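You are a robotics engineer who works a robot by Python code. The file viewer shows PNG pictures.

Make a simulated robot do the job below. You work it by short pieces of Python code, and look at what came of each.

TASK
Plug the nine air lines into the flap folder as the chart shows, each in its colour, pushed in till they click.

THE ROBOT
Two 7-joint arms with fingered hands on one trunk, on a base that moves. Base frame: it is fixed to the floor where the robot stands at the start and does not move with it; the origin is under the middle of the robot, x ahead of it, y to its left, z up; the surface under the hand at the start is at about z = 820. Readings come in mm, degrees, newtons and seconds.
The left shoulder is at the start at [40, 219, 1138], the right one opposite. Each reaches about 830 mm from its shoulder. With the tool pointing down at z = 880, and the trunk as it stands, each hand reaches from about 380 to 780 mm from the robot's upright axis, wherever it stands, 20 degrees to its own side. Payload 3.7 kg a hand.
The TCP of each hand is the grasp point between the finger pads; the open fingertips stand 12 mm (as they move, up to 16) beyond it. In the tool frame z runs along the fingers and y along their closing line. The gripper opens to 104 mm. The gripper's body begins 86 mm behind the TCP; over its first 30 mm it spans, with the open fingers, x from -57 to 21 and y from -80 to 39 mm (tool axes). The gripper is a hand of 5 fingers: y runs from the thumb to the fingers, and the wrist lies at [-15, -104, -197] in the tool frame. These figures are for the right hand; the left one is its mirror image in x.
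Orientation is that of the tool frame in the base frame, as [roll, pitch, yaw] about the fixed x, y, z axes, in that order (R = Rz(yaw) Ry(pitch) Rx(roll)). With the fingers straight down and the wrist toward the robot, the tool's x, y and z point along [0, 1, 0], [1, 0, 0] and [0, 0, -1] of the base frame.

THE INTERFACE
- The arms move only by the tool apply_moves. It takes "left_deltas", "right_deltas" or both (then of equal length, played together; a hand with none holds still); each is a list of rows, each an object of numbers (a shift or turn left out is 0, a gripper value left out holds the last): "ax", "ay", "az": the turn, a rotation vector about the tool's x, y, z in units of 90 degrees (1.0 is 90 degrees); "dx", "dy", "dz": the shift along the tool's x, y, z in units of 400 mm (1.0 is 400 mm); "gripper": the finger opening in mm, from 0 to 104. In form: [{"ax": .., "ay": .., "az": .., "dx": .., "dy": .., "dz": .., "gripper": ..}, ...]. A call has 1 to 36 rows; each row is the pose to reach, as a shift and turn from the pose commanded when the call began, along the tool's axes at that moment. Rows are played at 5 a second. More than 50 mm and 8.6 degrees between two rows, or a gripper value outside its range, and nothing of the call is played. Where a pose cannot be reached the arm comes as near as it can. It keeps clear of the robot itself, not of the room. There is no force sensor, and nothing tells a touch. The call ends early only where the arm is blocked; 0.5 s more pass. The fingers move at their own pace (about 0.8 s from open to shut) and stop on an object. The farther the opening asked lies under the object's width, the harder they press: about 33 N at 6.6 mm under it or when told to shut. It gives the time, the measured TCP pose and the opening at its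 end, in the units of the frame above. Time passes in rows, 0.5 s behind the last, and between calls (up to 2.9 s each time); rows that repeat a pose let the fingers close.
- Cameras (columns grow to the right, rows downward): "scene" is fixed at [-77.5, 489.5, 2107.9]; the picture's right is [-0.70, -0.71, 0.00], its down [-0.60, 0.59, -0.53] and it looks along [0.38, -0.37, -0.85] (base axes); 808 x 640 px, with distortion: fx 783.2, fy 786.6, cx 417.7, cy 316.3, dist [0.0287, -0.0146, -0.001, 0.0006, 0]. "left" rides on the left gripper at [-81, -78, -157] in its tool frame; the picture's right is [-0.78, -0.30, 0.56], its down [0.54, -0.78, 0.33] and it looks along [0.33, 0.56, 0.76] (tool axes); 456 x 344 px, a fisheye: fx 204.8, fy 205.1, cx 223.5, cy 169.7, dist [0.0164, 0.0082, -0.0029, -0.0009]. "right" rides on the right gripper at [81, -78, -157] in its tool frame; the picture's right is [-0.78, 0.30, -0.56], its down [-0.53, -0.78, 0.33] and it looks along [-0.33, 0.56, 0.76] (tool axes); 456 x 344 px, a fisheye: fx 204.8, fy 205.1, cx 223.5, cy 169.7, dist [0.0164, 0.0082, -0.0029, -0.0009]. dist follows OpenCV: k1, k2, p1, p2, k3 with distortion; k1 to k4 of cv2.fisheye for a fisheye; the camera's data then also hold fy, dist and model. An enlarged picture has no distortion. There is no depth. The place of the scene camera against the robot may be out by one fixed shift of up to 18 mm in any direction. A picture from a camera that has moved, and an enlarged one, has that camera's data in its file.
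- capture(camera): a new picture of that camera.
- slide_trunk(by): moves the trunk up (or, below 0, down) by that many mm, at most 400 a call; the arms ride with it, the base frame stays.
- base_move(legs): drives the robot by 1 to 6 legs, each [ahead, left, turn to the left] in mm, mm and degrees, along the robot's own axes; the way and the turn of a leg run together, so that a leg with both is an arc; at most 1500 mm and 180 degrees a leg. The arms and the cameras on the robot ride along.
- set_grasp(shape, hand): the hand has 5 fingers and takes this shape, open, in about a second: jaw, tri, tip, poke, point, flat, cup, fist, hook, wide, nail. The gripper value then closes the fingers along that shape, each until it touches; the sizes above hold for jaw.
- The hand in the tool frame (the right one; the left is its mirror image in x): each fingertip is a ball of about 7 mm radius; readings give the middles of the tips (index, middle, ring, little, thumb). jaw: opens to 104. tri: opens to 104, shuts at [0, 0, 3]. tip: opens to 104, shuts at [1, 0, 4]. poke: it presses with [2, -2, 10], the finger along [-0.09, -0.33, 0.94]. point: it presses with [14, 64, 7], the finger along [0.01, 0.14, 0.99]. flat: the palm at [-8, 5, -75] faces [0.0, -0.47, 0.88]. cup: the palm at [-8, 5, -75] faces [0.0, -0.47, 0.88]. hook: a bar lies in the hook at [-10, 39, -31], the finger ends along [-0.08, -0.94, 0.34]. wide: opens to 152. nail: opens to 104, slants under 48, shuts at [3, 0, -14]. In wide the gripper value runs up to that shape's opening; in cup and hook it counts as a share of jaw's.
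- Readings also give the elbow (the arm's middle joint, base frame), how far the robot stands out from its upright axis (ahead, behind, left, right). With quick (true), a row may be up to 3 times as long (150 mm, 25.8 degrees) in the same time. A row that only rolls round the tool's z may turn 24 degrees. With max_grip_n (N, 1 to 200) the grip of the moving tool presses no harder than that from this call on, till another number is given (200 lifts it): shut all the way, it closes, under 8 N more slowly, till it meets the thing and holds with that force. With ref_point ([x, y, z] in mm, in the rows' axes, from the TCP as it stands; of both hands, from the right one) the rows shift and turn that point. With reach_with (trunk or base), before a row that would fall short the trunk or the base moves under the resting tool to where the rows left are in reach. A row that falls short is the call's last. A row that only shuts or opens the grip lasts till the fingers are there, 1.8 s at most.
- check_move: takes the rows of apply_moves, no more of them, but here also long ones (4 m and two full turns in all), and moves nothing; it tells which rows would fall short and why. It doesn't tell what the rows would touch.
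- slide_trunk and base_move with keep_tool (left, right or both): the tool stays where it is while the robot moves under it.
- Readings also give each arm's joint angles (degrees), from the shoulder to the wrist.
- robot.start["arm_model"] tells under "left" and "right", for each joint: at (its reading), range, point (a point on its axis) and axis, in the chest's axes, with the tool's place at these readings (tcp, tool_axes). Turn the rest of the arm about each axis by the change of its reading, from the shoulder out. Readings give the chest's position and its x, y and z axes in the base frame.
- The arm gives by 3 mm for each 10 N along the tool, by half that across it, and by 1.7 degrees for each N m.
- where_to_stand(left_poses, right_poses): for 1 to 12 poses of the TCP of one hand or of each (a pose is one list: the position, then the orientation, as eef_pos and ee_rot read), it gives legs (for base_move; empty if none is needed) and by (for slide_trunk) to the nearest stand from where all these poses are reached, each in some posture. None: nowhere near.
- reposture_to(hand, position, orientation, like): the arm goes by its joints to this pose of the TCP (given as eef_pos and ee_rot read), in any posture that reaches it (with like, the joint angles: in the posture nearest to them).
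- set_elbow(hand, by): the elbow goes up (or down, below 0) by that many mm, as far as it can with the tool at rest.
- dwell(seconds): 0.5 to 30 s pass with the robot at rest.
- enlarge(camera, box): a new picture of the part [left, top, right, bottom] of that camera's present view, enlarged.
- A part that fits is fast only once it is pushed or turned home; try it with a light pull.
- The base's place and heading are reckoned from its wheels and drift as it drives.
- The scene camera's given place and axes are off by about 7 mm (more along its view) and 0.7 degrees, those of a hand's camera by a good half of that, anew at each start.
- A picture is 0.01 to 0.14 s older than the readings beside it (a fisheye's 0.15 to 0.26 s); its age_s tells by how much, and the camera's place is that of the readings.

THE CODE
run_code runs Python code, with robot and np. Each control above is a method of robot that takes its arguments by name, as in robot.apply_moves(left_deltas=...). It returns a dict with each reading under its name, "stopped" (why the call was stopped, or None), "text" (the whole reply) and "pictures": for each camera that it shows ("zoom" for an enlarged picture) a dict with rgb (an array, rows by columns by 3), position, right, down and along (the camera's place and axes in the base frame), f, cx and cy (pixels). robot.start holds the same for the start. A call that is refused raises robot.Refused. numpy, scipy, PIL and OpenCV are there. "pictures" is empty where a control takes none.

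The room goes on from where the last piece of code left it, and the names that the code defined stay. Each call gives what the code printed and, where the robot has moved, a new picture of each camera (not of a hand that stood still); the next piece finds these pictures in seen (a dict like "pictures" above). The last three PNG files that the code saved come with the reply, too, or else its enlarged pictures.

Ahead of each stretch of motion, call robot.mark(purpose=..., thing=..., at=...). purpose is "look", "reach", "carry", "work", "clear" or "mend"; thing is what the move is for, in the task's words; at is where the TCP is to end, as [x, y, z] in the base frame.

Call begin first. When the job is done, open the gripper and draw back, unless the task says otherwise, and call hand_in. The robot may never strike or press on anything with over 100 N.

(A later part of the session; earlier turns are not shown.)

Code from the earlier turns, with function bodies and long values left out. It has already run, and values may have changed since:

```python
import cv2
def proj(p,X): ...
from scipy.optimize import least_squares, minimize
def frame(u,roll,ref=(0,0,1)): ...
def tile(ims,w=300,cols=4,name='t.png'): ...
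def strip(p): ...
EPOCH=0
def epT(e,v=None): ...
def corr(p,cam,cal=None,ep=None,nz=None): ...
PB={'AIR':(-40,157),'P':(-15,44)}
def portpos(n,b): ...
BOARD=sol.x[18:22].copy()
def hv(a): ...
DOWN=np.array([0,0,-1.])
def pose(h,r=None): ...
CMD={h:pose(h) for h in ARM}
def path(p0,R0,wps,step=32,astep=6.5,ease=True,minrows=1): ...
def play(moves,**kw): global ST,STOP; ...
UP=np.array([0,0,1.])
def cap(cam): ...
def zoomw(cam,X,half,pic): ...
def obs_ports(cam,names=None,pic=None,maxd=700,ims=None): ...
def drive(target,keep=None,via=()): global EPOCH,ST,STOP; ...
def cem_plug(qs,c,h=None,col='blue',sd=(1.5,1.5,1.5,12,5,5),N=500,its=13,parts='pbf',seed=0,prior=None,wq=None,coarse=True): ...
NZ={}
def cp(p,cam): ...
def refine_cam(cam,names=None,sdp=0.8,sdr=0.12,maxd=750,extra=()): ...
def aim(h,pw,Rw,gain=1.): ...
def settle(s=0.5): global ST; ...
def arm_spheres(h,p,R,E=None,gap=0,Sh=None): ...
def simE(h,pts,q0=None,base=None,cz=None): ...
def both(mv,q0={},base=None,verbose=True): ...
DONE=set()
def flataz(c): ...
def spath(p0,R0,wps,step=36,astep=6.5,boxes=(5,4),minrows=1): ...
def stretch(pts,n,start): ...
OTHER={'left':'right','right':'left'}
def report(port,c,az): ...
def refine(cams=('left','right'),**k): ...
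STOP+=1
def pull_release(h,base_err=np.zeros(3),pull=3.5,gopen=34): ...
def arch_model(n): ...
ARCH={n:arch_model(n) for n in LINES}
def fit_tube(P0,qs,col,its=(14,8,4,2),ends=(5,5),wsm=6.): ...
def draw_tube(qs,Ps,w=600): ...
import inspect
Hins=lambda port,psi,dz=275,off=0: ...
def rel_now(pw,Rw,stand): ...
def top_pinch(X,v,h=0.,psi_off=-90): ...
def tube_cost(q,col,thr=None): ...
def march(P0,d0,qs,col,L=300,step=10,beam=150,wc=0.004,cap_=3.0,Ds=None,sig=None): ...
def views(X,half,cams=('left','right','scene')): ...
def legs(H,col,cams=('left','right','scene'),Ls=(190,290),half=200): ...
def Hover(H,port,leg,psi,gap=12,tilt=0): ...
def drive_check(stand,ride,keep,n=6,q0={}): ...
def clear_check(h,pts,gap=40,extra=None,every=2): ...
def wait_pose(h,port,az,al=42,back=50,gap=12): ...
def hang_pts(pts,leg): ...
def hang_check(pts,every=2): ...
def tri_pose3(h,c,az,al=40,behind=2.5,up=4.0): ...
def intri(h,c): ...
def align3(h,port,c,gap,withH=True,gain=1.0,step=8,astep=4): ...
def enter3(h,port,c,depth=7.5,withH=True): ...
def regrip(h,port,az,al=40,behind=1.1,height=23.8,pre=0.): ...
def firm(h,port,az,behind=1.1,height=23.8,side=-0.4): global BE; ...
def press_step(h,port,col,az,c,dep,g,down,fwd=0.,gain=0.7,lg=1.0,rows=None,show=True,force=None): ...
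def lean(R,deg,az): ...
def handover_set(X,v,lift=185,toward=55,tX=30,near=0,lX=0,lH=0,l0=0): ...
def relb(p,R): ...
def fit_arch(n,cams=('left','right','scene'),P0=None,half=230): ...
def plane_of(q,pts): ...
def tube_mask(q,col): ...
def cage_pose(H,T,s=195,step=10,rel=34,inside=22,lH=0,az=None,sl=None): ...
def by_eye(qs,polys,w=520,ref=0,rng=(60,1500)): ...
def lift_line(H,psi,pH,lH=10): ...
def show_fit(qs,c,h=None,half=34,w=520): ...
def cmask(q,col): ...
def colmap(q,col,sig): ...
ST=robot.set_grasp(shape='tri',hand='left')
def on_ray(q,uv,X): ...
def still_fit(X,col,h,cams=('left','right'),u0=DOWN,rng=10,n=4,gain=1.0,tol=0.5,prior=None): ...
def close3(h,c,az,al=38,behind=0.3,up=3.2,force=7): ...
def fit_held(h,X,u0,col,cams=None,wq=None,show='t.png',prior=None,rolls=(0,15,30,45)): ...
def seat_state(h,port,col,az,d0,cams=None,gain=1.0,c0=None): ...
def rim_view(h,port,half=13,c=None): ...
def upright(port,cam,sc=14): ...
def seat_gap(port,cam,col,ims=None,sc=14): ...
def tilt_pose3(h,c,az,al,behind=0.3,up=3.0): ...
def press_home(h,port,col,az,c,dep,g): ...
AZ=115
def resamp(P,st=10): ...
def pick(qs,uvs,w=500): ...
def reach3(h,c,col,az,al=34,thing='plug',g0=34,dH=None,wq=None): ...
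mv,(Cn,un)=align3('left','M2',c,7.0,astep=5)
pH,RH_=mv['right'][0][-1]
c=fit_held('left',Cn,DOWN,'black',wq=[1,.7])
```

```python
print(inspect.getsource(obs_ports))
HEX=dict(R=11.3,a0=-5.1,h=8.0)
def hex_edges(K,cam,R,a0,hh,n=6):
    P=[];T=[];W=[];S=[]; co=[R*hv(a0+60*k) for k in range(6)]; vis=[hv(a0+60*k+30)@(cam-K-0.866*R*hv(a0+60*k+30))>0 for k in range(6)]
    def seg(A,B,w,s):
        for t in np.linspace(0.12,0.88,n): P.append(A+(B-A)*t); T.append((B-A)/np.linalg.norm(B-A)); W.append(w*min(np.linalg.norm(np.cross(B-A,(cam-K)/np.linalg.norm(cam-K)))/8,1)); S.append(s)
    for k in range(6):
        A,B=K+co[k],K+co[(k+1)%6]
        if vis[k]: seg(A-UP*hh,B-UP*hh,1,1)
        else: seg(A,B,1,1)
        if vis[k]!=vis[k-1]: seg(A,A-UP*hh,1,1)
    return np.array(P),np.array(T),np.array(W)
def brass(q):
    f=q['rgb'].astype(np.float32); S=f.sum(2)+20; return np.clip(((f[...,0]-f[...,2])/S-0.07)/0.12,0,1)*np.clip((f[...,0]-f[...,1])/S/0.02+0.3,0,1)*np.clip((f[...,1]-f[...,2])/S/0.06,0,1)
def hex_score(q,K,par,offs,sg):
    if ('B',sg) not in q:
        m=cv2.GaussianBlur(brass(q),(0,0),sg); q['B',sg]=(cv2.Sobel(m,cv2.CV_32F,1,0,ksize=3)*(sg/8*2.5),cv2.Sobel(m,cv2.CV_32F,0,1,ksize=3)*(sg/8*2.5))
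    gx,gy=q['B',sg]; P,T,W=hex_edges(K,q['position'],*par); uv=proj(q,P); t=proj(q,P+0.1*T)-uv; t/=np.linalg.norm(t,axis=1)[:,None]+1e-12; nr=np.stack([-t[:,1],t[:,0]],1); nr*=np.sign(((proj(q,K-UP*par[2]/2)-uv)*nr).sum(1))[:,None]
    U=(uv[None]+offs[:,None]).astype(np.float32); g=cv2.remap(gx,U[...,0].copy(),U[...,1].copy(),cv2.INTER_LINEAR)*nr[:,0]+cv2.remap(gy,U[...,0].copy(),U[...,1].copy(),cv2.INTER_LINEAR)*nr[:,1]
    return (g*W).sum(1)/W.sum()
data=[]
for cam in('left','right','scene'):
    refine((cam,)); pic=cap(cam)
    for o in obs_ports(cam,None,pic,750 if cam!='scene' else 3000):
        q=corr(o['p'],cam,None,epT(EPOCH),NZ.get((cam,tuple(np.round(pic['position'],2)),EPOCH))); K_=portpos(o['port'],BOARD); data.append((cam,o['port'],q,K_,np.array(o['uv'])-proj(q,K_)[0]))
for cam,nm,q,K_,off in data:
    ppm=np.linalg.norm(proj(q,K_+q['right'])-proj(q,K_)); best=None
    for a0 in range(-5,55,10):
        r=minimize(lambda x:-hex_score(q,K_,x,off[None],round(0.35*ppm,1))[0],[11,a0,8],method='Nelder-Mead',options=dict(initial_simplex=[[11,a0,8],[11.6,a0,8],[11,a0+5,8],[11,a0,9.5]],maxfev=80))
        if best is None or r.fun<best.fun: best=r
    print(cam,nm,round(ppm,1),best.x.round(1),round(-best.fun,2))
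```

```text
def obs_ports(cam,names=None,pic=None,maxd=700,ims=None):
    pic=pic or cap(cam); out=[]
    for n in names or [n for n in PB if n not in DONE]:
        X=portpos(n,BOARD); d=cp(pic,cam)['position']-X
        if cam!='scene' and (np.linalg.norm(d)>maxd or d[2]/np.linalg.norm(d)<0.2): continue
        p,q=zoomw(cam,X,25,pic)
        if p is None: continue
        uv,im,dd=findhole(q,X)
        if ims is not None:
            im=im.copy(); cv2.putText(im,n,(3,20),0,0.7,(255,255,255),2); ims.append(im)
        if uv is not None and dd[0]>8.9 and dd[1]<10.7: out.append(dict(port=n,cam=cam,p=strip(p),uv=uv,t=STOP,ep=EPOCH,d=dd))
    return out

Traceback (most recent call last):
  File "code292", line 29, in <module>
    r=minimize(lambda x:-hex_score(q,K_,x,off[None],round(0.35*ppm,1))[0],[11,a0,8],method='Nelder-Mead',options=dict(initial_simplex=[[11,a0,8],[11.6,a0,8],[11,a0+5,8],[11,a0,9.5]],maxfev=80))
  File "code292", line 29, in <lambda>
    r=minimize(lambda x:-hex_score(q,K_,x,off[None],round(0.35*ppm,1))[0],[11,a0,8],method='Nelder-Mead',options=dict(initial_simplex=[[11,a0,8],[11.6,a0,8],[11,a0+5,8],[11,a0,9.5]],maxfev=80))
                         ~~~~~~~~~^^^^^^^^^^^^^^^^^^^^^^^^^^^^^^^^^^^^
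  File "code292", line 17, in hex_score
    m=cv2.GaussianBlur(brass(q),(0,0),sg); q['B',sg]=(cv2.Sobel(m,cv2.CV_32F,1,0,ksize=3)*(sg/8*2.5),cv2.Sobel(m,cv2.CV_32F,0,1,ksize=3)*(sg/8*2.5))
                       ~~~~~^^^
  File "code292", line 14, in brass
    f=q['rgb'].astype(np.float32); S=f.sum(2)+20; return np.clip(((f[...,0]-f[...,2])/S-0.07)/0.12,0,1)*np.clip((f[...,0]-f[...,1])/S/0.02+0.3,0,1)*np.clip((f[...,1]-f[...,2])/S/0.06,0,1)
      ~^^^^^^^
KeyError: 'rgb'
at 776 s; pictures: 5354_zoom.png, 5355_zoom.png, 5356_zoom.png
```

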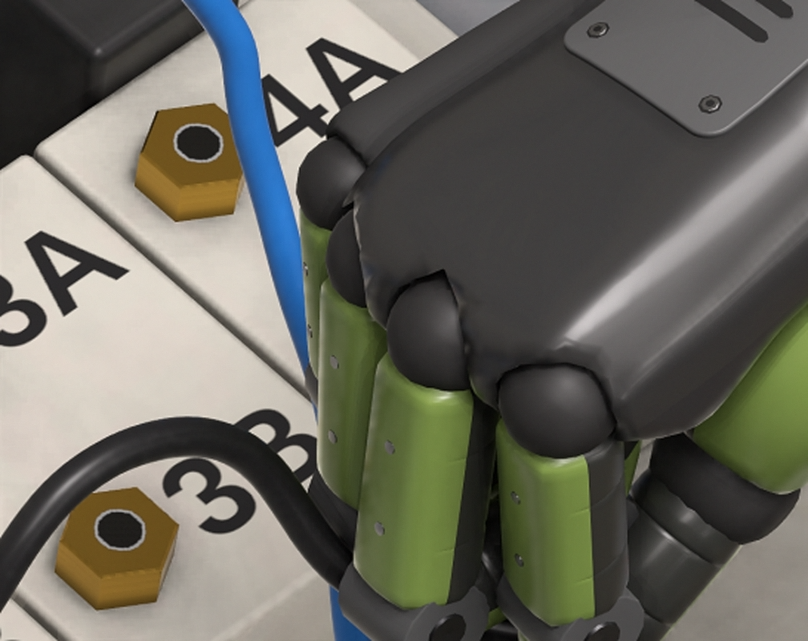

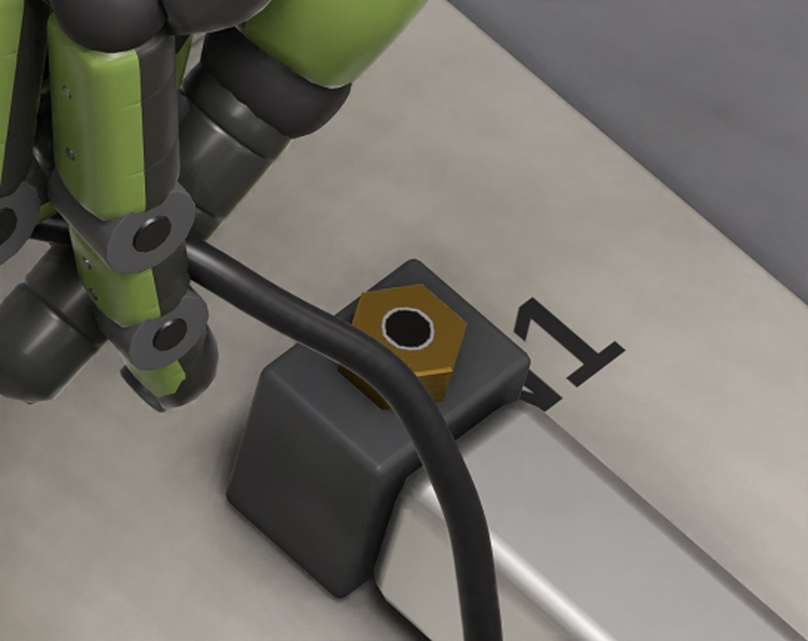

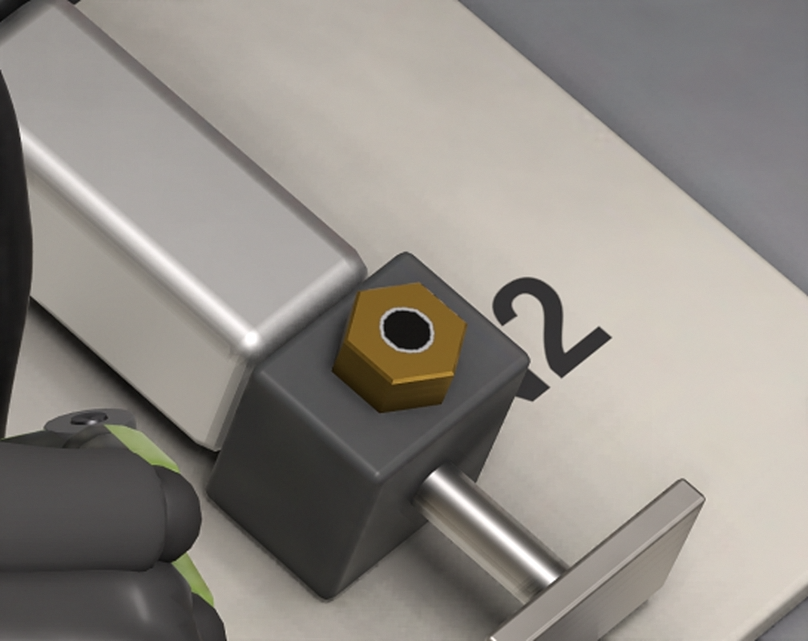

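```python
data=[]
for cam in('left','right','scene'):
    pic=cap(cam)
    for o in obs_ports(cam,None,pic,750):
        K_=portpos(o['port'],BOARD); q=zoomw(cam,K_,25,pic)[1]; data.append((cam,o['port'],q,K_,np.array(o['uv'])-proj(q,K_)[0]))
for cam,nm,q,K_,off in data:
    ppm=np.linalg.norm(proj(q,K_+q['right'])-proj(q,K_)); best=None
    for a0 in range(-5,55,10):
        r=minimize(lambda x:-hex_score(q,K_,x,off[None],round(0.35*ppm,1))[0],[11,a0,8],method='Nelder-Mead',options=dict(initial_simplex=[[11,a0,8],[11.6,a0,8],[11,a0+5,8],[11,a0,9.5]],maxfev=80))
        if best is None or r.fun<best.fun: best=r
    print(cam,nm,round(ppm,1),best.x.round(2),round(-best.fun,2))
tile([np.dstack([(brass(d[2])*255).astype(np.uint8)]*3) for d in data[:8]],200,8)
```

```text
left L2 6.6 [10.59 -5.28 10.89] 0.71
left 3B 7.4 [10.74 49.41 10.46] 0.71
left M2 8.5 [10.93 -3.27 10.44] 0.73
left N1 5.6 [10.79 -2.32 10.43] 0.6
right 2B 5.2 [10.57 54.78 10.73] 0.74
right L1 4.6 [10.7  -5.64 10.5 ] 0.78
right 3A 4.8 [10.55 54.45 10.64] 0.65
right 3B 5.4 [10.58 54.29 10.75] 0.68
scene AIR 6.0 [10.69 54.35 10.72] 0.83
scene P 5.8 [10.66 -6.16 10.74] 0.78
scene K2 6.4 [10.79 54.86 10.57] 0.86
scene L2 6.2 [10.91 54.   10.43] 0.83
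scene 3A 5.5 [10.59 -6.55 10.86] 0.72
scene 3B 5.6 [10.5  52.45 10.94] 0.73
scene 4A 5.4 [10.64 54.14 10.73] 0.6
scene N1 5.7 [10.74 -2.58 10.66] 0.58
scene N2 5.9 [10.63 -4.33 10.76] 0.8
at 776 s; pictures: t.png
```

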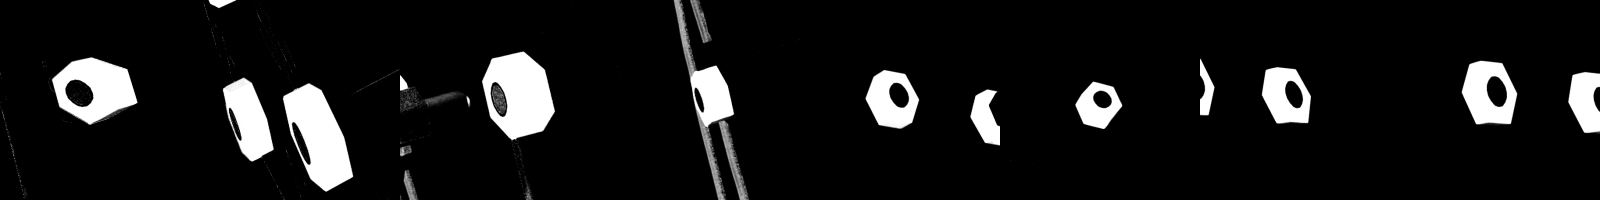

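```python
HEXP=(10.68,-5.1,10.7); _obs_holes=obs_ports if '_obs_holes' not in globals() else _obs_holes
def obs_ports(cam,names=None,pic=None,maxd=700,ims=None,rng=5.0):
    pic=pic or cap(cam); out=_obs_holes(cam,names,pic,maxd,ims); got={o['port'] for o in out}; cpos=cp(pic,cam)['position']
    rest=sorted([n for n in (names or PB) if n not in got],key=lambda n:np.linalg.norm(portpos(n,BOARD)-cpos))
    k=0
    for n in rest:
        X=portpos(n,BOARD); d=cpos-X
        if cam=='scene' or np.linalg.norm(d)>min(maxd,600) or d[2]<8 or k>=max(7-len(got),3): continue
        p,q=zoomw(cam,X,25,pic)
        if p is None: continue
        ppm=np.linalg.norm(proj(q,X+q['right'])-proj(q,X)); o=np.zeros(2)
        for r_,st,sg in((rng,0.5,0.8),(0.8,0.1,0.35)):
            t=np.arange(-r_,r_+1e-6,st)*ppm; G=np.stack(np.meshgrid(t,t),-1).reshape(-1,2)+o; s=hex_score(q,X,HEXP,G,round(max(sg*ppm,1),1)); o=G[s.argmax()]
        ring=np.array([[np.cos(a),np.sin(a)] for a in np.arange(12)*np.pi/6])*0.8*ppm; drop=s.max()-hex_score(q,X,HEXP,o+ring,round(max(0.35*ppm,1),1)).max()
        if s.max()>0.36 and drop>0.10: out.append(dict(port=n,cam=cam,p=strip(p),uv=proj(q,X)[0]+o,t=STOP,ep=EPOCH,hex=(round(s.max(),2),round(drop,2)))); k+=1
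    return out
for cam in('left','right'): refine_cam(cam)
c=fit_held('left',c[0],c[1],'black',wq=[1,.7]); report('M2',c,AZ)
```

```text
left pose fix [-0.08  0.54  0.05 -0.01  0.04  0.15] sd [0.14 0.22 0.32 0.06 0.05 0.03] ports ['L2', 'M2', 'M1', 'N1', '4B', '4A'] rms 0.24
right pose fix [-1.68  4.03  0.45 -0.01 -0.02  0.11] sd [0.42 0.55 0.38 0.08 0.07 0.05] ports ['2B', 'L1', '3A', '3B', 'M1', '1B', '2A'] rms 0.11
score 0.885 C [ 200.2 -198.2  918.7] u [-0.03  -0.08  -0.996] flat az 6
score 0.884 C [ 200.3 -198.2  918.7] u [-0.03  -0.078 -0.996] flat az 6
axis ahead of the grip 3.6, sideways -0.4, grip above centre 5.1, alpha 44.7 beta 3.1 | tips (up,fwd,side) [[-1.9, -10.1, 9.1], [10.6, 1.5, 11.3], [6.1, -4.2, -12.1]]
M2 tip: forward 3.69 sideways -3.61 height 7.67 | lean forward 3.4 sideways -3.5
at 776 s; pictures: t.png
```

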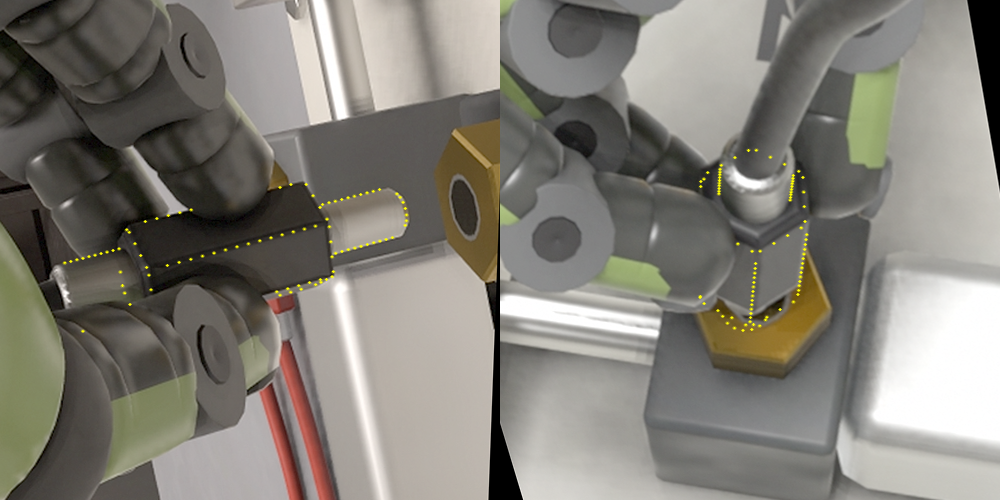

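```python
src=inspect.getsource(cem_plug).replace("cx,cy=colmap(q,col,sg); e=e+1.5*(K==1)","cx,cy=colmap(q,col,sg); e=e+(1.5 if col!='black' else q.get('cw',0.4))*(K==1)"); exec(src)
def fit_held(h,X,u0,col,cams=None,wq=None,show='t.png',prior=None,rolls=(0,20,40)):
    cams=cams or (h,OTHER[h]); refine(cams); qs=[zoomw(cm,np.array(X)+2*np.array(u0),34,cap(cm))[1] for cm in cams]; wq=wq or [1,0.8,0.4]
    for q,cm in zip(qs,cams):
        if q is not None: q['cw']=0.6 if cm==h else 0.0
    ok=[i for i,q in enumerate(qs) if q is not None]; qs=[qs[i] for i in ok]; wq=[wq[i] for i in ok]; u0=np.array(u0)/np.linalg.norm(u0)
    v=np.array(X)-qs[0]['position']; v-=(v@u0)*u0; v/=np.linalg.norm(v); st=[(0,0,ro) for ro in rolls]
    if col=='black': st+=[(dx,du,ro) for dx,du in((-1.5,-.08),(1.5,.08),(0,.08),(0,-.08)) for ro in rolls[:3]]
    res=[cem_plug(qs,(np.array(X,float)+dx*v,)+frame((u0+du*v)/np.linalg.norm(u0+du*v),np.radians(ro),(1,0,0)),h,col,seed=i,sd=(1.5,1.5,1.5,12,5,5) if i<3 else (1,1,1,10,2.5,2.5),wq=wq,prior=prior,N=360) for i,(dx,du,ro) in enumerate(st)]; res.sort(key=lambda r:-r[1])
    c=res[0][0]; print('C',c[0].round(1),'u',c[1].round(3),'flat az %.0f'%flataz(c),'scores/tip along view',[(round(s,2),round(((cc[0]+27*cc[1])-(c[0]+27*c[1]))@v,1)) for cc,s,_ in res[:7]])
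    tile(show_fit(qs,c,h,w=600),600,len(qs),show); intri(h,c); return c
c=fit_held('left',c[0],DOWN+[-0.03,-0.03,0],'black'); report('M2',c,AZ)
```

```text
C [ 200.4 -196.8  919.1] u [-0.031 -0.066 -0.997] flat az 8 scores/tip along view [(0.85, np.float64(0.0)), (0.85, np.float64(0.0)), (0.85, np.float64(0.0)), (0.85, np.float64(0.0)), (0.85, np.float64(0.0)), (0.85, np.float64(0.0)), (0.85, np.float64(0.0))]
axis ahead of the grip 2.4, sideways -1.1, grip above centre 4.6, alpha 44.0 beta 2.8 | tips (up,fwd,side) [[-2.5, -8.8, 9.7], [10.2, 2.5, 11.9], [5.5, -3.1, -11.5]]
M2 tip: forward 2.12 sideways -2.78 height 8.01 | lean forward 2.7 sideways -3.2
at 776 s; pictures: t.png
```

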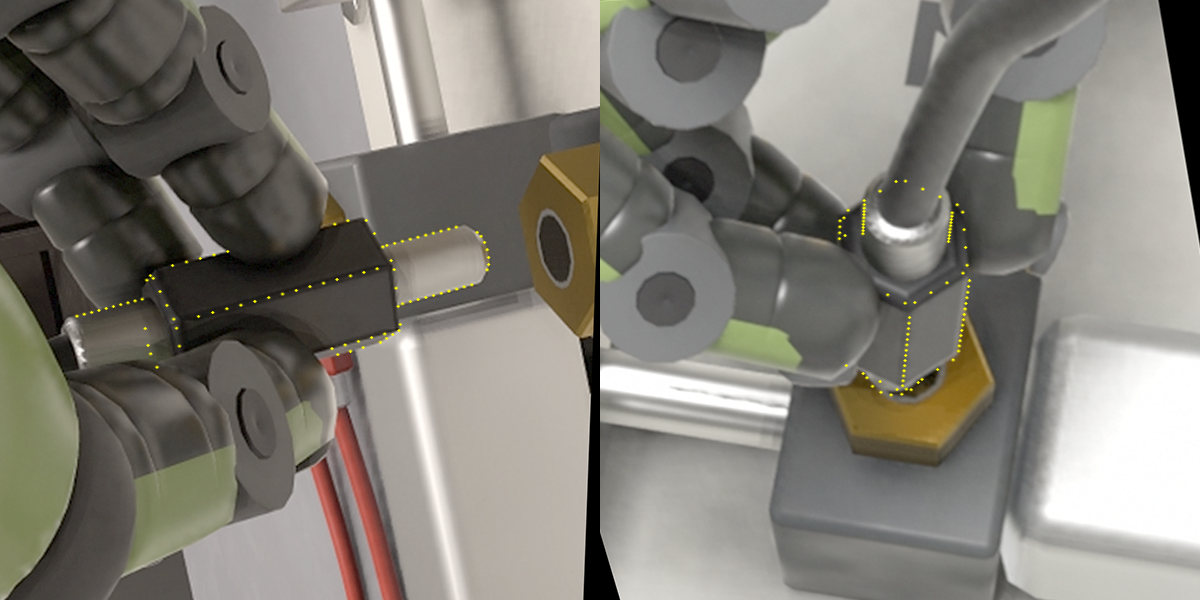

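```python
import inspect
mv,(Cn,un)=align3('left','M2',c,2.2)
robot.mark(purpose='carry',thing='black plug over M2',at=mv['left'][0][-1][0].tolist())
play(mv); settle(.5)
c=fit_held('left',Cn,DOWN,'black'); report('M2',c,AZ)
```

```text
t 777.1 stopped None
left [ 201.  -186.8  919.2] err [-0.1 -4.   0. ] [ 0.3  0.3 -0.3] gap 7.1 tips [-8.7, 8.7, 4.2] [0.9, -13.3, 3.1] q [69, 16, -80, 112, 87, -49, -81] elbow [242.1, 262.4, 1020.9] cz 1126.6
right [ 278.7 -168.1 1041.4] err [ 0.6 -4.6 -3. ] [ 0.1 -0.1 -0.2] gap 0.0 tips [5.2, -13.0, -3.4] [-6.2, 8.7, -3.2] q [66, 55, -47, 104, 125, -77, -29] elbow [83.4, -484.8, 1061.8] cz 1126.6
left pose fix [-0.95  0.38 -0.36  0.09  0.07  0.14] sd [0.16 0.19 0.31 0.06 0.05 0.03] ports ['L2', '3B', 'N1', 'M2', 'M1'] rms 0.09
right pose fix [-0.39  3.29 -0.33 -0.02 -0.04  0.11] sd [0.38 0.51 0.37 0.07 0.07 0.04] ports ['2B', 'L1', '3A', '3B', 'M1', '1B', '2A'] rms 0.1
C [ 200.7 -194.9  912.6] u [ 0.02  -0.025 -0.999] flat az 7 scores/tip along view [(0.85, np.float64(0.0)), (0.85, np.float64(-0.0)), (0.84, np.float64(-0.0)), (0.84, np.float64(-0.0)), (0.84, np.float64(-0.0)), (0.83, np.float64(1.2)), (0.83, np.float64(1.2))]
axis ahead of the grip 2.4, sideways -1.1, grip above centre 4.3, alpha 45.8 beta 2.8 | tips (up,fwd,side) [[-2.5, -9.0, 9.8], [9.8, 2.8, 12.0], [6.0, -2.9, -11.8]]
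M2 tip: forward 0.10 sideways 0.03 height 1.53 | lean forward 1.8 sideways 0.5
at 778 s; pictures: scene, right, left, t.png
```

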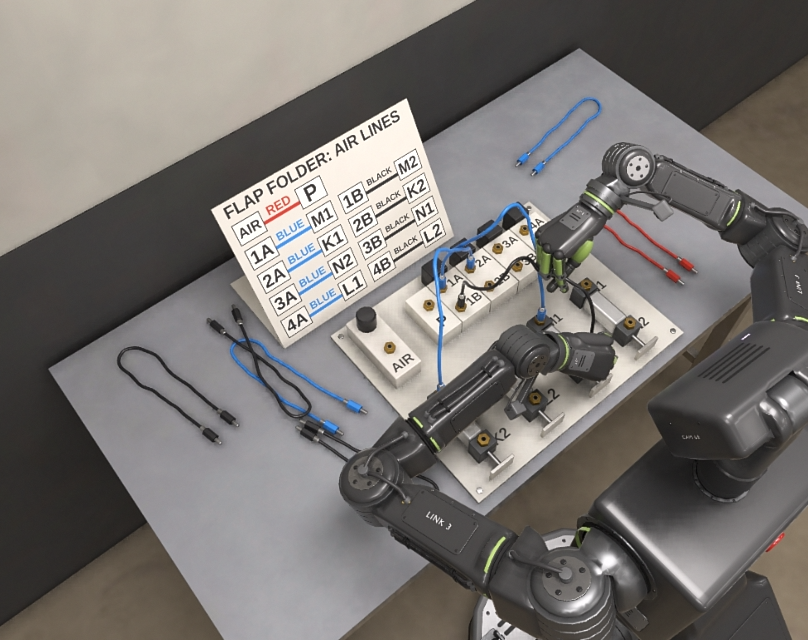

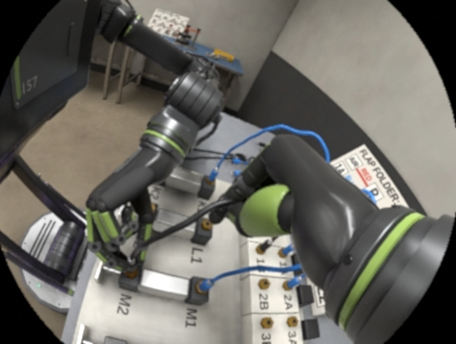

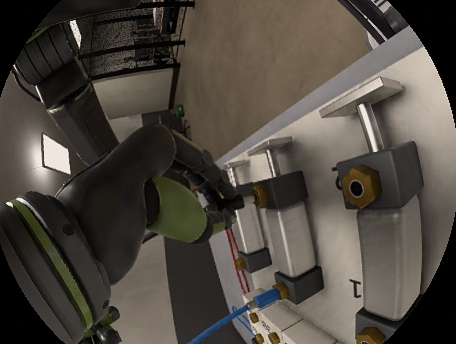

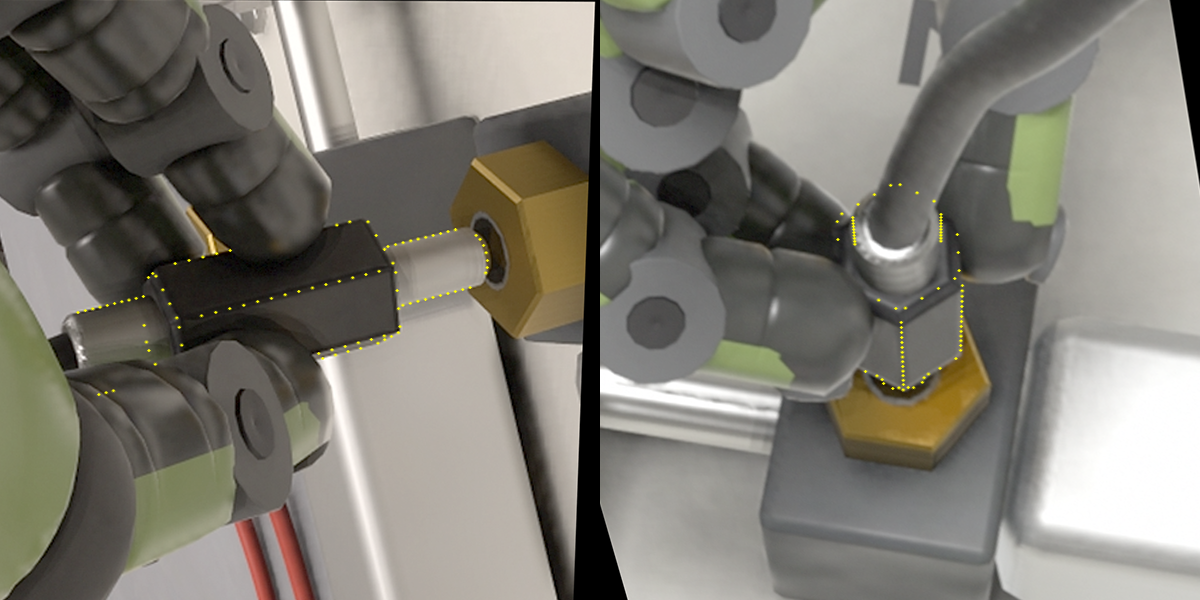

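```python
BE=pose('left')[0]-CMD['left'][0]
r=enter3('left','M2',c,depth=6)
c,dep,g,ims=seat_state('left','M2','black',AZ,5); tile(ims,500,2); print('lag',(pose('left')[0]-CMD['left'][0]-BE).round(1)); intri('left',c)
```

```text
t 779.0 stopped None
left [ 201.  -186.8  913. ] err [-0.7 -3.3  1.3] [ 0.2  0.2 -0.3] gap 7.5 tips [-9.2, 8.3, 2.8] [0.9, -13.3, 3.1] q [69, 16, -80, 111, 87, -49, -81] elbow [245.0, 262.9, 1017.3] cz 1126.6
right [ 279.6 -167.3 1034.2] err [ 1.  -3.1 -2.6] [ 0.1 -0.1 -0.2] gap 0.0 tips [5.2, -13.0, -3.4] [-6.2, 8.7, -3.2] q [65, 55, -47, 104, 124, -76, -30] elbow [77.7, -482.9, 1061.0] cz 1126.6
left pose fix [-1.15 -0.32  0.57  0.06  0.13  0.15] sd [0.19 0.21 0.32 0.06 0.08 0.04] ports ['L2', 'M2', 'M1', 'N1'] rms 0.11
right pose fix [-0.74  2.72  0.05  0.   -0.13  0.08] sd [0.4  0.49 0.38 0.07 0.07 0.04] ports ['2B', '3A', '3B', 'M1', 'L1', '1B', '2A'] rms 0.11
M2 depth 3.6 lean fwd 0.9 side 0.9 flat az 6 score 0.78 | grip fwd -3.0 side -1.2 up 27.2 | t 779.0 alt [(0.78, 1), (0.78, 1), (0.78, 1)]
lag [-0.6  0.7  1.2]
axis ahead of the grip 2.7, sideways -0.7, grip above centre 3.9, alpha 44.7 beta 2.3 | tips (up,fwd,side) [[-2.3, -10.6, 9.1], [9.6, 2.3, 11.6], [5.5, -3.2, -12.2]]
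at 779 s; pictures: scene, right, left, t.png
```

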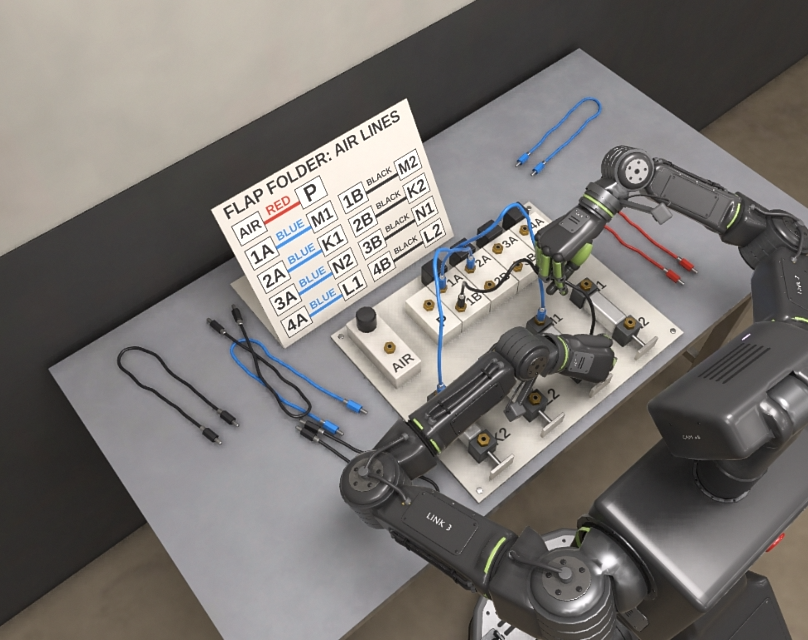

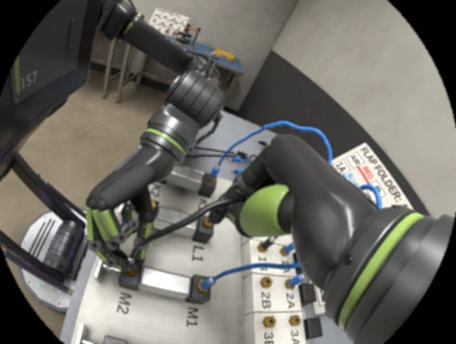

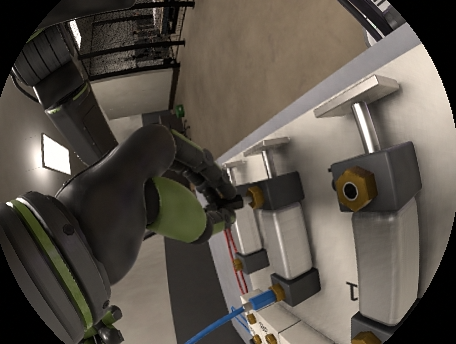

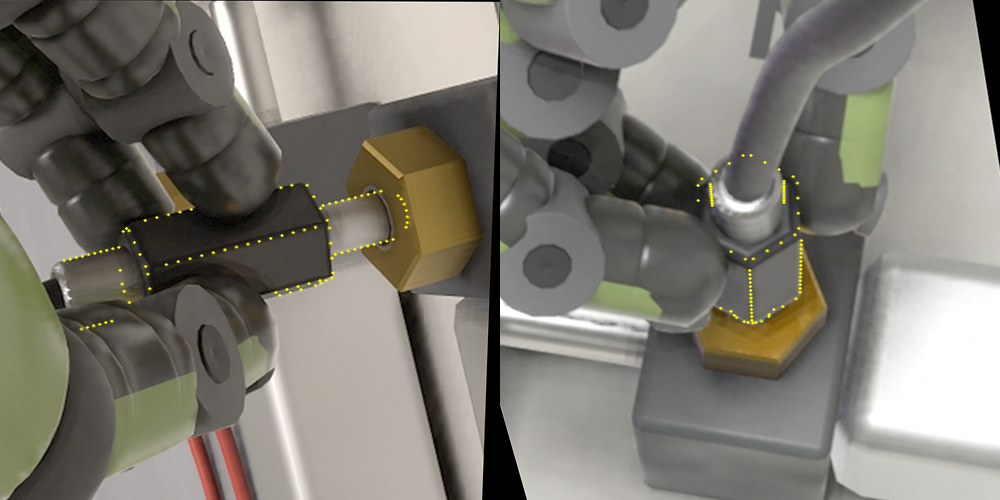

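```python
c,dep,g=press_home('left','M2','black',AZ,c,dep,g)
```

```text
nudge [ 0.4 -0.1  0. ] down 10.4
t 780.2 stopped None
left [ 201.3 -186.4  905.1] err [-1.  -2.3  3.8] [-0.1  0.1 -0.3] gap 7.8 tips [-7.9, 6.6, 2.3] [2.1, -12.6, 1.5] q [68, 16, -80, 111, 86, -48, -82] elbow [238.4, 267.9, 1015.4] cz 1126.8
left pose fix [-1.14 -0.08  0.37  0.09  0.18  0.19] sd [0.2  0.23 0.31 0.06 0.09 0.04] ports ['L2', 'M2', 'M1', 'N1'] rms 0.16
right pose fix [-0.18  3.01 -0.14  0.01 -0.07  0.1 ] sd [0.38 0.48 0.36 0.07 0.07 0.04] ports ['2B', '3A', '3B', 'M1', 'L1', '1B', '2A'] rms 0.09
M2 depth 8.6 lean fwd 1.9 side 1.0 flat az 7 score 0.81 | grip fwd -2.9 side -1.3 up 20.8 | t 780.2 alt [(0.81, 2), (0.81, 2), (0.81, 2)]
lag [-0.9  1.7  3.7]
axis ahead of the grip 2.3, sideways -0.9, grip above centre 2.5, alpha 45.5 beta 2.1 | tips (up,fwd,side) [[-2.3, -9.7, 7.6], [9.1, 3.1, 10.6], [6.0, -3.1, -11.3]]
nudge [ 0.4 -0.3  0. ] down 9.9
t 781.6 stopped None
left [ 200.6 -185.4  898.2] err [-2.5 -0.3  6.8] [-0.3  0.2 -0.2] gap 6.5 tips [-8.7, 5.8, 3.1] [3.5, -12.5, 2.8] q [67, 16, -81, 111, 86, -47, -83] elbow [240.1, 266.1, 1008.2] cz 1127.4
left pose fix [-0.8  -0.54  0.28 -0.05  0.14  0.23] sd [0.15 0.24 0.28 0.06 0.06 0.04] ports ['L2', 'M2', 'M1', 'N1', '4B'] rms 0.22
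right pose fix [-1.    3.09 -0.12 -0.01 -0.05  0.16] sd [0.4  0.49 0.29 0.07 0.06 0.04] ports ['2B', '3A', '3B', 'M1', 'L2', 'L1', '1B'] rms 0.14
M2 depth 14.2 lean fwd -0.2 side 0.4 flat az 9 score 0.75 | grip fwd -3.1 side -0.9 up 13.7 | t 781.6 alt [(0.75, 0), (0.75, 0), (0.75, 0)]
lag [-2.3  3.7  6.7]
axis ahead of the grip 3.4, sideways -0.8, grip above centre 0.8, alpha 43.1 beta 2.6 | tips (up,fwd,side) [[-5.4, -10.4, 6.6], [8.5, 2.4, 10.8], [4.5, -2.3, -11.3]]
at 782 s; pictures: scene, left, t.png
```

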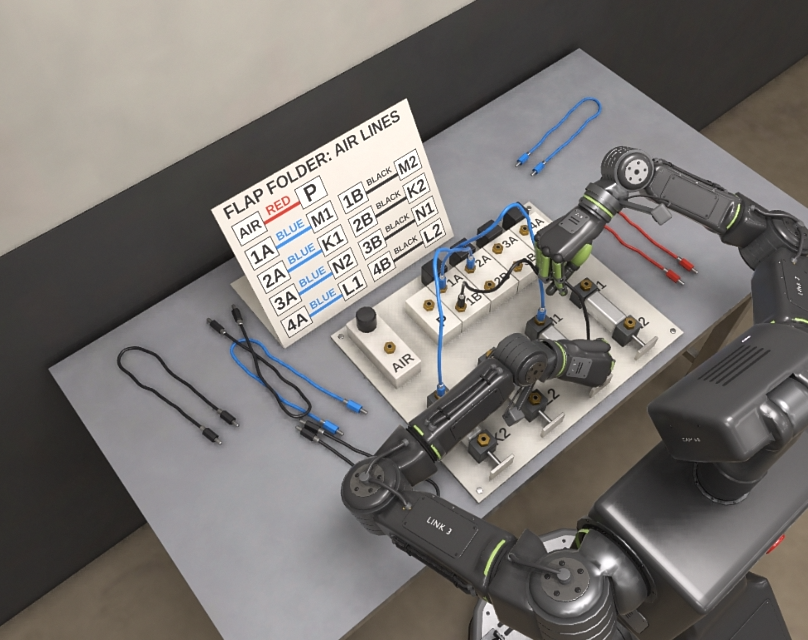

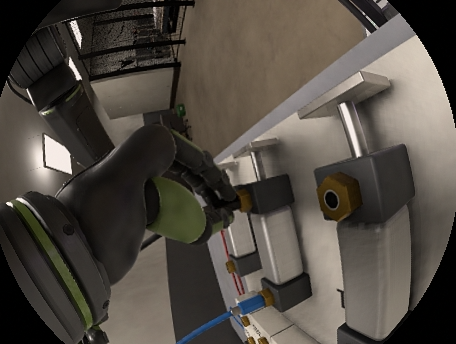

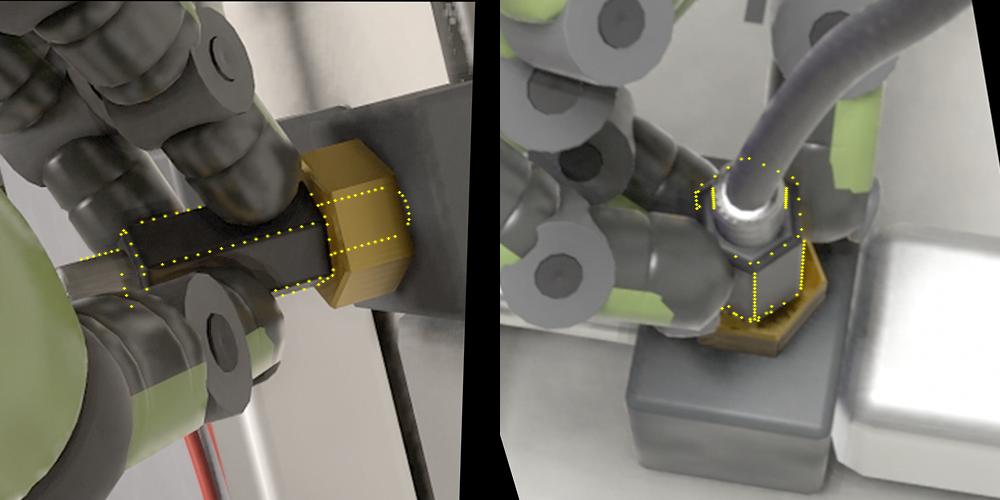

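```python
pull_release('left',BE)
```

```text
t 783.9 stopped None
left [ 198.5 -183.8  899.8] err [-2.2 -2.4 -0.3] [ 0.2  0.2 -0.3] gap 32.9 tips [-8.2, 23.8, 4.2] [0.2, -24.8, 3.1] q [67, 16, -81, 112, 86, -48, -82] elbow [238.9, 266.4, 1012.9] cz 1127.0
at 784 s; pictures: scene, left
```

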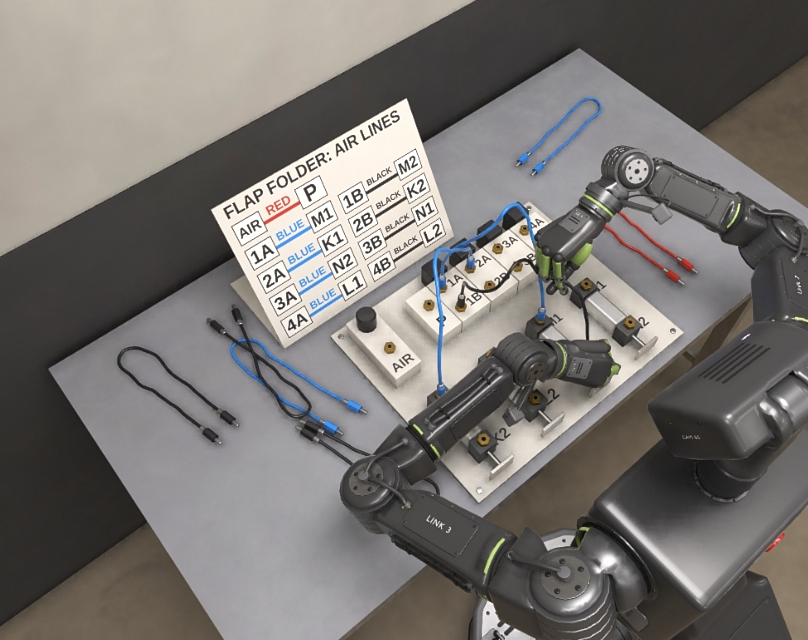

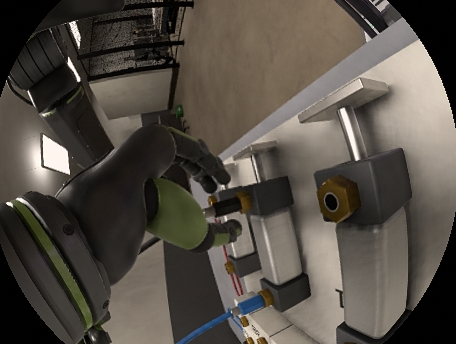

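```python
refine(('left','right')); ims=[]
seat_gap('M2','left','black',ims); seat_gap('M2','right','black',ims); seat_gap('1B','right','black',ims)
import PIL.Image as Im
Im.fromarray(np.hstack(ims)).save('u.png')
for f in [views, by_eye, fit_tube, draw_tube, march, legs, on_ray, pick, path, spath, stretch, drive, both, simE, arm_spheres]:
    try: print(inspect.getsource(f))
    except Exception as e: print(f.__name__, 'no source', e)
```

```text
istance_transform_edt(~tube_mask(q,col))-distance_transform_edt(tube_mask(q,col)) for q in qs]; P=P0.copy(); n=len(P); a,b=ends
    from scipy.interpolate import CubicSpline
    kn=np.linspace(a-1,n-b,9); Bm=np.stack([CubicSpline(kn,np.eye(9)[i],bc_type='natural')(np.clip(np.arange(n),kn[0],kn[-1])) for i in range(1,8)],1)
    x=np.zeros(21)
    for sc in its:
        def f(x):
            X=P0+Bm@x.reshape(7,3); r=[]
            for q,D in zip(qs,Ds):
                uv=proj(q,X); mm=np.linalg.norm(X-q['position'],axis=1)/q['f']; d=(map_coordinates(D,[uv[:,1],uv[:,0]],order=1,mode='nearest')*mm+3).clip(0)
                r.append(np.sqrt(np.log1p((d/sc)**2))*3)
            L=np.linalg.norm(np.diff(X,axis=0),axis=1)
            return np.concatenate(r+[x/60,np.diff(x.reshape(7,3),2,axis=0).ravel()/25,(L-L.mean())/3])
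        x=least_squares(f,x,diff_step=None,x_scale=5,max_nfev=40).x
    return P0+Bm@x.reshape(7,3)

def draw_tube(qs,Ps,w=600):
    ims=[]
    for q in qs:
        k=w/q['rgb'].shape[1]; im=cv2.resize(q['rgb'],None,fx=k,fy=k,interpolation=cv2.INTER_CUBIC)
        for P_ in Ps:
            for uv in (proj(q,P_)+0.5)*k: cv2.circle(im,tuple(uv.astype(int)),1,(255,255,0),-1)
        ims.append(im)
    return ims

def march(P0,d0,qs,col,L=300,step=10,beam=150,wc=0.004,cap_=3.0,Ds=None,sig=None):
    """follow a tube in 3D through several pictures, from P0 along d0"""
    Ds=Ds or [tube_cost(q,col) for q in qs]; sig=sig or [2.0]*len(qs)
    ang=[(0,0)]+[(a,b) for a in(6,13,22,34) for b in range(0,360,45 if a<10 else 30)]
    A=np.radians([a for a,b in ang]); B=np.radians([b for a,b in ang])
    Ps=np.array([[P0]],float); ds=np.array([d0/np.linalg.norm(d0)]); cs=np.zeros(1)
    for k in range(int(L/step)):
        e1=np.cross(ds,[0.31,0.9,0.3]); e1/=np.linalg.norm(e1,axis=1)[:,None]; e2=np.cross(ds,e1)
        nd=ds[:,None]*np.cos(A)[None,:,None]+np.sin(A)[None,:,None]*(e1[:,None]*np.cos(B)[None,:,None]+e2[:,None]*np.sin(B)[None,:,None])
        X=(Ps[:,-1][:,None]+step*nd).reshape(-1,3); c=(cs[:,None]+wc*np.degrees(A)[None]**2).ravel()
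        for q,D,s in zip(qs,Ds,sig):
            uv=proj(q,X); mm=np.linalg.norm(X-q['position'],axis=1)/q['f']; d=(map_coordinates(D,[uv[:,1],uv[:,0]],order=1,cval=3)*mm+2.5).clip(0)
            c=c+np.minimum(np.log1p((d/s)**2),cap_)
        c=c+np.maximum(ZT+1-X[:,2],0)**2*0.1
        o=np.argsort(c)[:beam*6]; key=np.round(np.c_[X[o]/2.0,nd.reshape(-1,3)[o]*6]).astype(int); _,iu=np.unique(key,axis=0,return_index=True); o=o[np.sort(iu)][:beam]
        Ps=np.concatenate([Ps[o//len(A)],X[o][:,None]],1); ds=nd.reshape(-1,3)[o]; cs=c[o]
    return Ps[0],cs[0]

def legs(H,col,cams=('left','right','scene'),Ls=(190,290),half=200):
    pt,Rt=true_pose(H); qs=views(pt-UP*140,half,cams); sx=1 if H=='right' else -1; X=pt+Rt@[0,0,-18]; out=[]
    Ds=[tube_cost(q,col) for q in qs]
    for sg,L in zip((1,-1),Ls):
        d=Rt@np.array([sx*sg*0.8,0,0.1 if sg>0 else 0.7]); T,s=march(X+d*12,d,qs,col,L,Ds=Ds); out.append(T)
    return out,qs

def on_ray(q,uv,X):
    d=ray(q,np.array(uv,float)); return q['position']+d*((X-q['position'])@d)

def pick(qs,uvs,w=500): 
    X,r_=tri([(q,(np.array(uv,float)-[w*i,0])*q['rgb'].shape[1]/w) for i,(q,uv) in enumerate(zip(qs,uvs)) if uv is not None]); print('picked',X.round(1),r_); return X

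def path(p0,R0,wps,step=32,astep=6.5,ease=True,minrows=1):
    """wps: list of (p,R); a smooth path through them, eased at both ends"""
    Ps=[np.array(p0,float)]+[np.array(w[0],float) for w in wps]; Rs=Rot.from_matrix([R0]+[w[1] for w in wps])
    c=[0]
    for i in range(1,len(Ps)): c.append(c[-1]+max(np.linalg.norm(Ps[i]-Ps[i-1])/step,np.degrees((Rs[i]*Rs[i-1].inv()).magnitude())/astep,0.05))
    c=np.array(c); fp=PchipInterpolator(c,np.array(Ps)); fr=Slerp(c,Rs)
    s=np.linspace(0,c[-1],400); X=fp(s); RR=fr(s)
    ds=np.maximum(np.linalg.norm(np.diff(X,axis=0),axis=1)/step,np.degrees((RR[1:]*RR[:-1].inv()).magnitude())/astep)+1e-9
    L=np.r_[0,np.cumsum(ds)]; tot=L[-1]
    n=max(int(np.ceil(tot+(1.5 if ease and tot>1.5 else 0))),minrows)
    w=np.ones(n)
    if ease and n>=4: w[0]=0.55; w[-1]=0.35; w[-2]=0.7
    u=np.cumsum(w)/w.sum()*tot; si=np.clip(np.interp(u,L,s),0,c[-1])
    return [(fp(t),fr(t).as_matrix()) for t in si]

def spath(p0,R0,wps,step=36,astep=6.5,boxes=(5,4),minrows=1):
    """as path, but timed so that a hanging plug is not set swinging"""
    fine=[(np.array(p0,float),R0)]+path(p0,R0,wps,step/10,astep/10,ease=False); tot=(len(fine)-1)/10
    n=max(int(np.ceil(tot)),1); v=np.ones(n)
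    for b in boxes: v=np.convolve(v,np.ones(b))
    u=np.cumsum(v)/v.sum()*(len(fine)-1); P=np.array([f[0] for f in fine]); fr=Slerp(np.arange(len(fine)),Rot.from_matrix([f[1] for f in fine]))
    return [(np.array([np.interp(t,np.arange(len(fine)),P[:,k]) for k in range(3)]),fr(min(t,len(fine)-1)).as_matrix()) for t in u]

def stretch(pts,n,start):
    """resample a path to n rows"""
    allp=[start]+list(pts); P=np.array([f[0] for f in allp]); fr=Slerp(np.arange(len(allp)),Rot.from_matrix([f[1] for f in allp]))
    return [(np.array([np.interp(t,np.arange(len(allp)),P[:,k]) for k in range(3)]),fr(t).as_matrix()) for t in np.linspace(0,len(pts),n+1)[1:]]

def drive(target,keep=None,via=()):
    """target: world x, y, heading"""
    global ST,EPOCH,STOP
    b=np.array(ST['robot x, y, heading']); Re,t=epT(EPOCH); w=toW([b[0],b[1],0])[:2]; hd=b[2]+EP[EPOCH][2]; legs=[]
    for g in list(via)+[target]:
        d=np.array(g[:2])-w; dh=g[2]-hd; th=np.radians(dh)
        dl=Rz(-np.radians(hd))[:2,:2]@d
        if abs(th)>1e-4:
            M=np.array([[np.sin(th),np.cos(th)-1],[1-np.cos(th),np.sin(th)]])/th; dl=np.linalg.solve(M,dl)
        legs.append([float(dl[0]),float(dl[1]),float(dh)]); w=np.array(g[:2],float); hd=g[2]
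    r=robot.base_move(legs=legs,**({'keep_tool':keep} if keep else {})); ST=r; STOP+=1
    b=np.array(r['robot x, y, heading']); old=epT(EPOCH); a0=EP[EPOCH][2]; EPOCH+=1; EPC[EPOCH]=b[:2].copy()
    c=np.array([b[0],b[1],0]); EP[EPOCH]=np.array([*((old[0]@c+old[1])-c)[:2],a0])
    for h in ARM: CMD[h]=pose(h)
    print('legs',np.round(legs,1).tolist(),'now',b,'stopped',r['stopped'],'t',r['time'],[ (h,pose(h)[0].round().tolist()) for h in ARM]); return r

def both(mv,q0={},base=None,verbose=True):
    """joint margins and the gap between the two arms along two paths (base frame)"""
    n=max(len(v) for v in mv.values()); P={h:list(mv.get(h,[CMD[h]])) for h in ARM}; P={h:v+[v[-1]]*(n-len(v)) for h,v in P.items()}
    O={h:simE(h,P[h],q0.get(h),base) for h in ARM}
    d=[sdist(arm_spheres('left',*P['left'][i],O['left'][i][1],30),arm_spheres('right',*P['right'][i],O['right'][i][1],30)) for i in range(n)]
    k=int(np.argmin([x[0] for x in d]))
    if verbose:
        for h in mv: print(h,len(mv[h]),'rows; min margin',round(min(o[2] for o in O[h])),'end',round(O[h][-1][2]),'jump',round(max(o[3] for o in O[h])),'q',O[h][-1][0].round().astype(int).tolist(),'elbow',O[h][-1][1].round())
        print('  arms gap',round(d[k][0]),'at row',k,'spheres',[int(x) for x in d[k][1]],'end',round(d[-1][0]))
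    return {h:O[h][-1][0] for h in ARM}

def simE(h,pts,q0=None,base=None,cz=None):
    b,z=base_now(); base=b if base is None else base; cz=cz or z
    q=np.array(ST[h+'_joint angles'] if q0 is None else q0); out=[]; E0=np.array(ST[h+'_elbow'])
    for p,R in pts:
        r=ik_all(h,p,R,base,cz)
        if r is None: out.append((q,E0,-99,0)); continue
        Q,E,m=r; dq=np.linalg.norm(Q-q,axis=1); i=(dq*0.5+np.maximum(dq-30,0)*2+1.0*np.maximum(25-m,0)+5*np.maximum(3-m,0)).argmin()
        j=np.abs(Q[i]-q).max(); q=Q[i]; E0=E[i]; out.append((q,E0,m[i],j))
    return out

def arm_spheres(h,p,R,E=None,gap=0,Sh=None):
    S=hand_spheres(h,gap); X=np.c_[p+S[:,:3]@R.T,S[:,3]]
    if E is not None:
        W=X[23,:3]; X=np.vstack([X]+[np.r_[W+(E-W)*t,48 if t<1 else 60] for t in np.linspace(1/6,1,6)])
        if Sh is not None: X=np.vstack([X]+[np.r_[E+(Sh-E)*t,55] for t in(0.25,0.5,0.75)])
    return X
at 784 s; pictures: u.png
```

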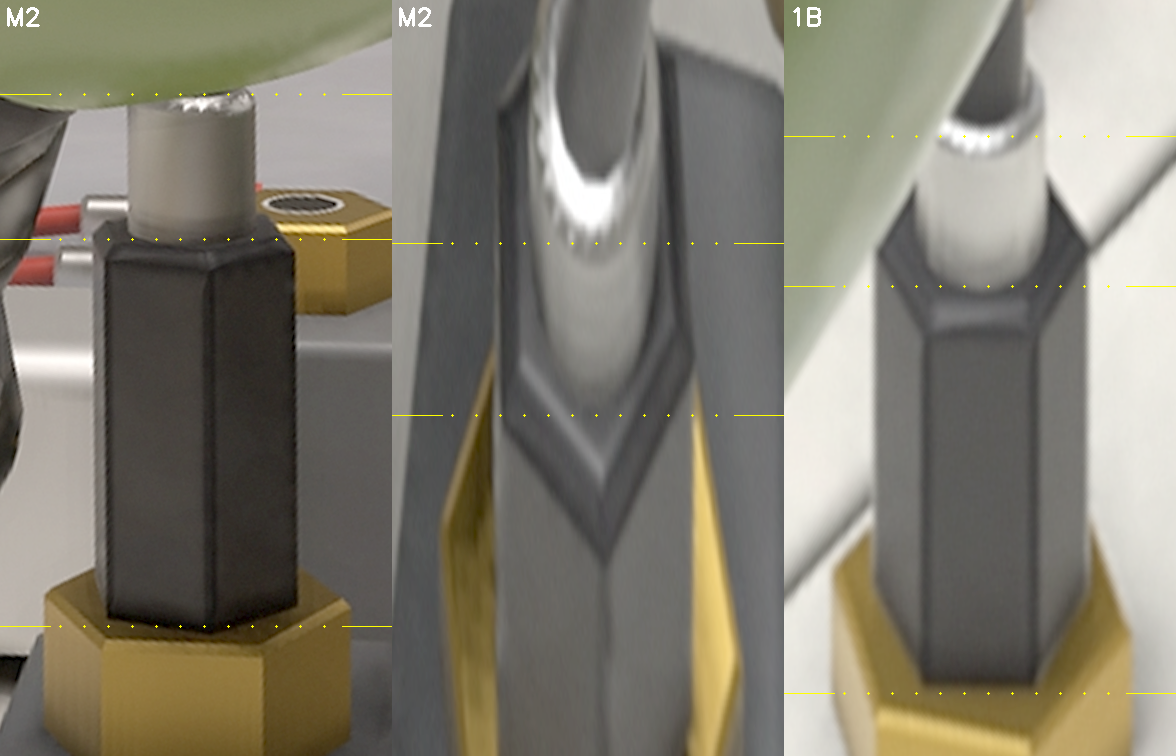

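```python
DONE.add('M2')
qs=views(np.array([330,-150,1000.]),200,('left','right','scene'))
ARCH['f']=arch_model('f')
tile(draw_tube(qs,[ARCH['a'],ARCH['e']],w=640),640,3,'t.png')
```

```text
at 784 s; pictures: t.png
```

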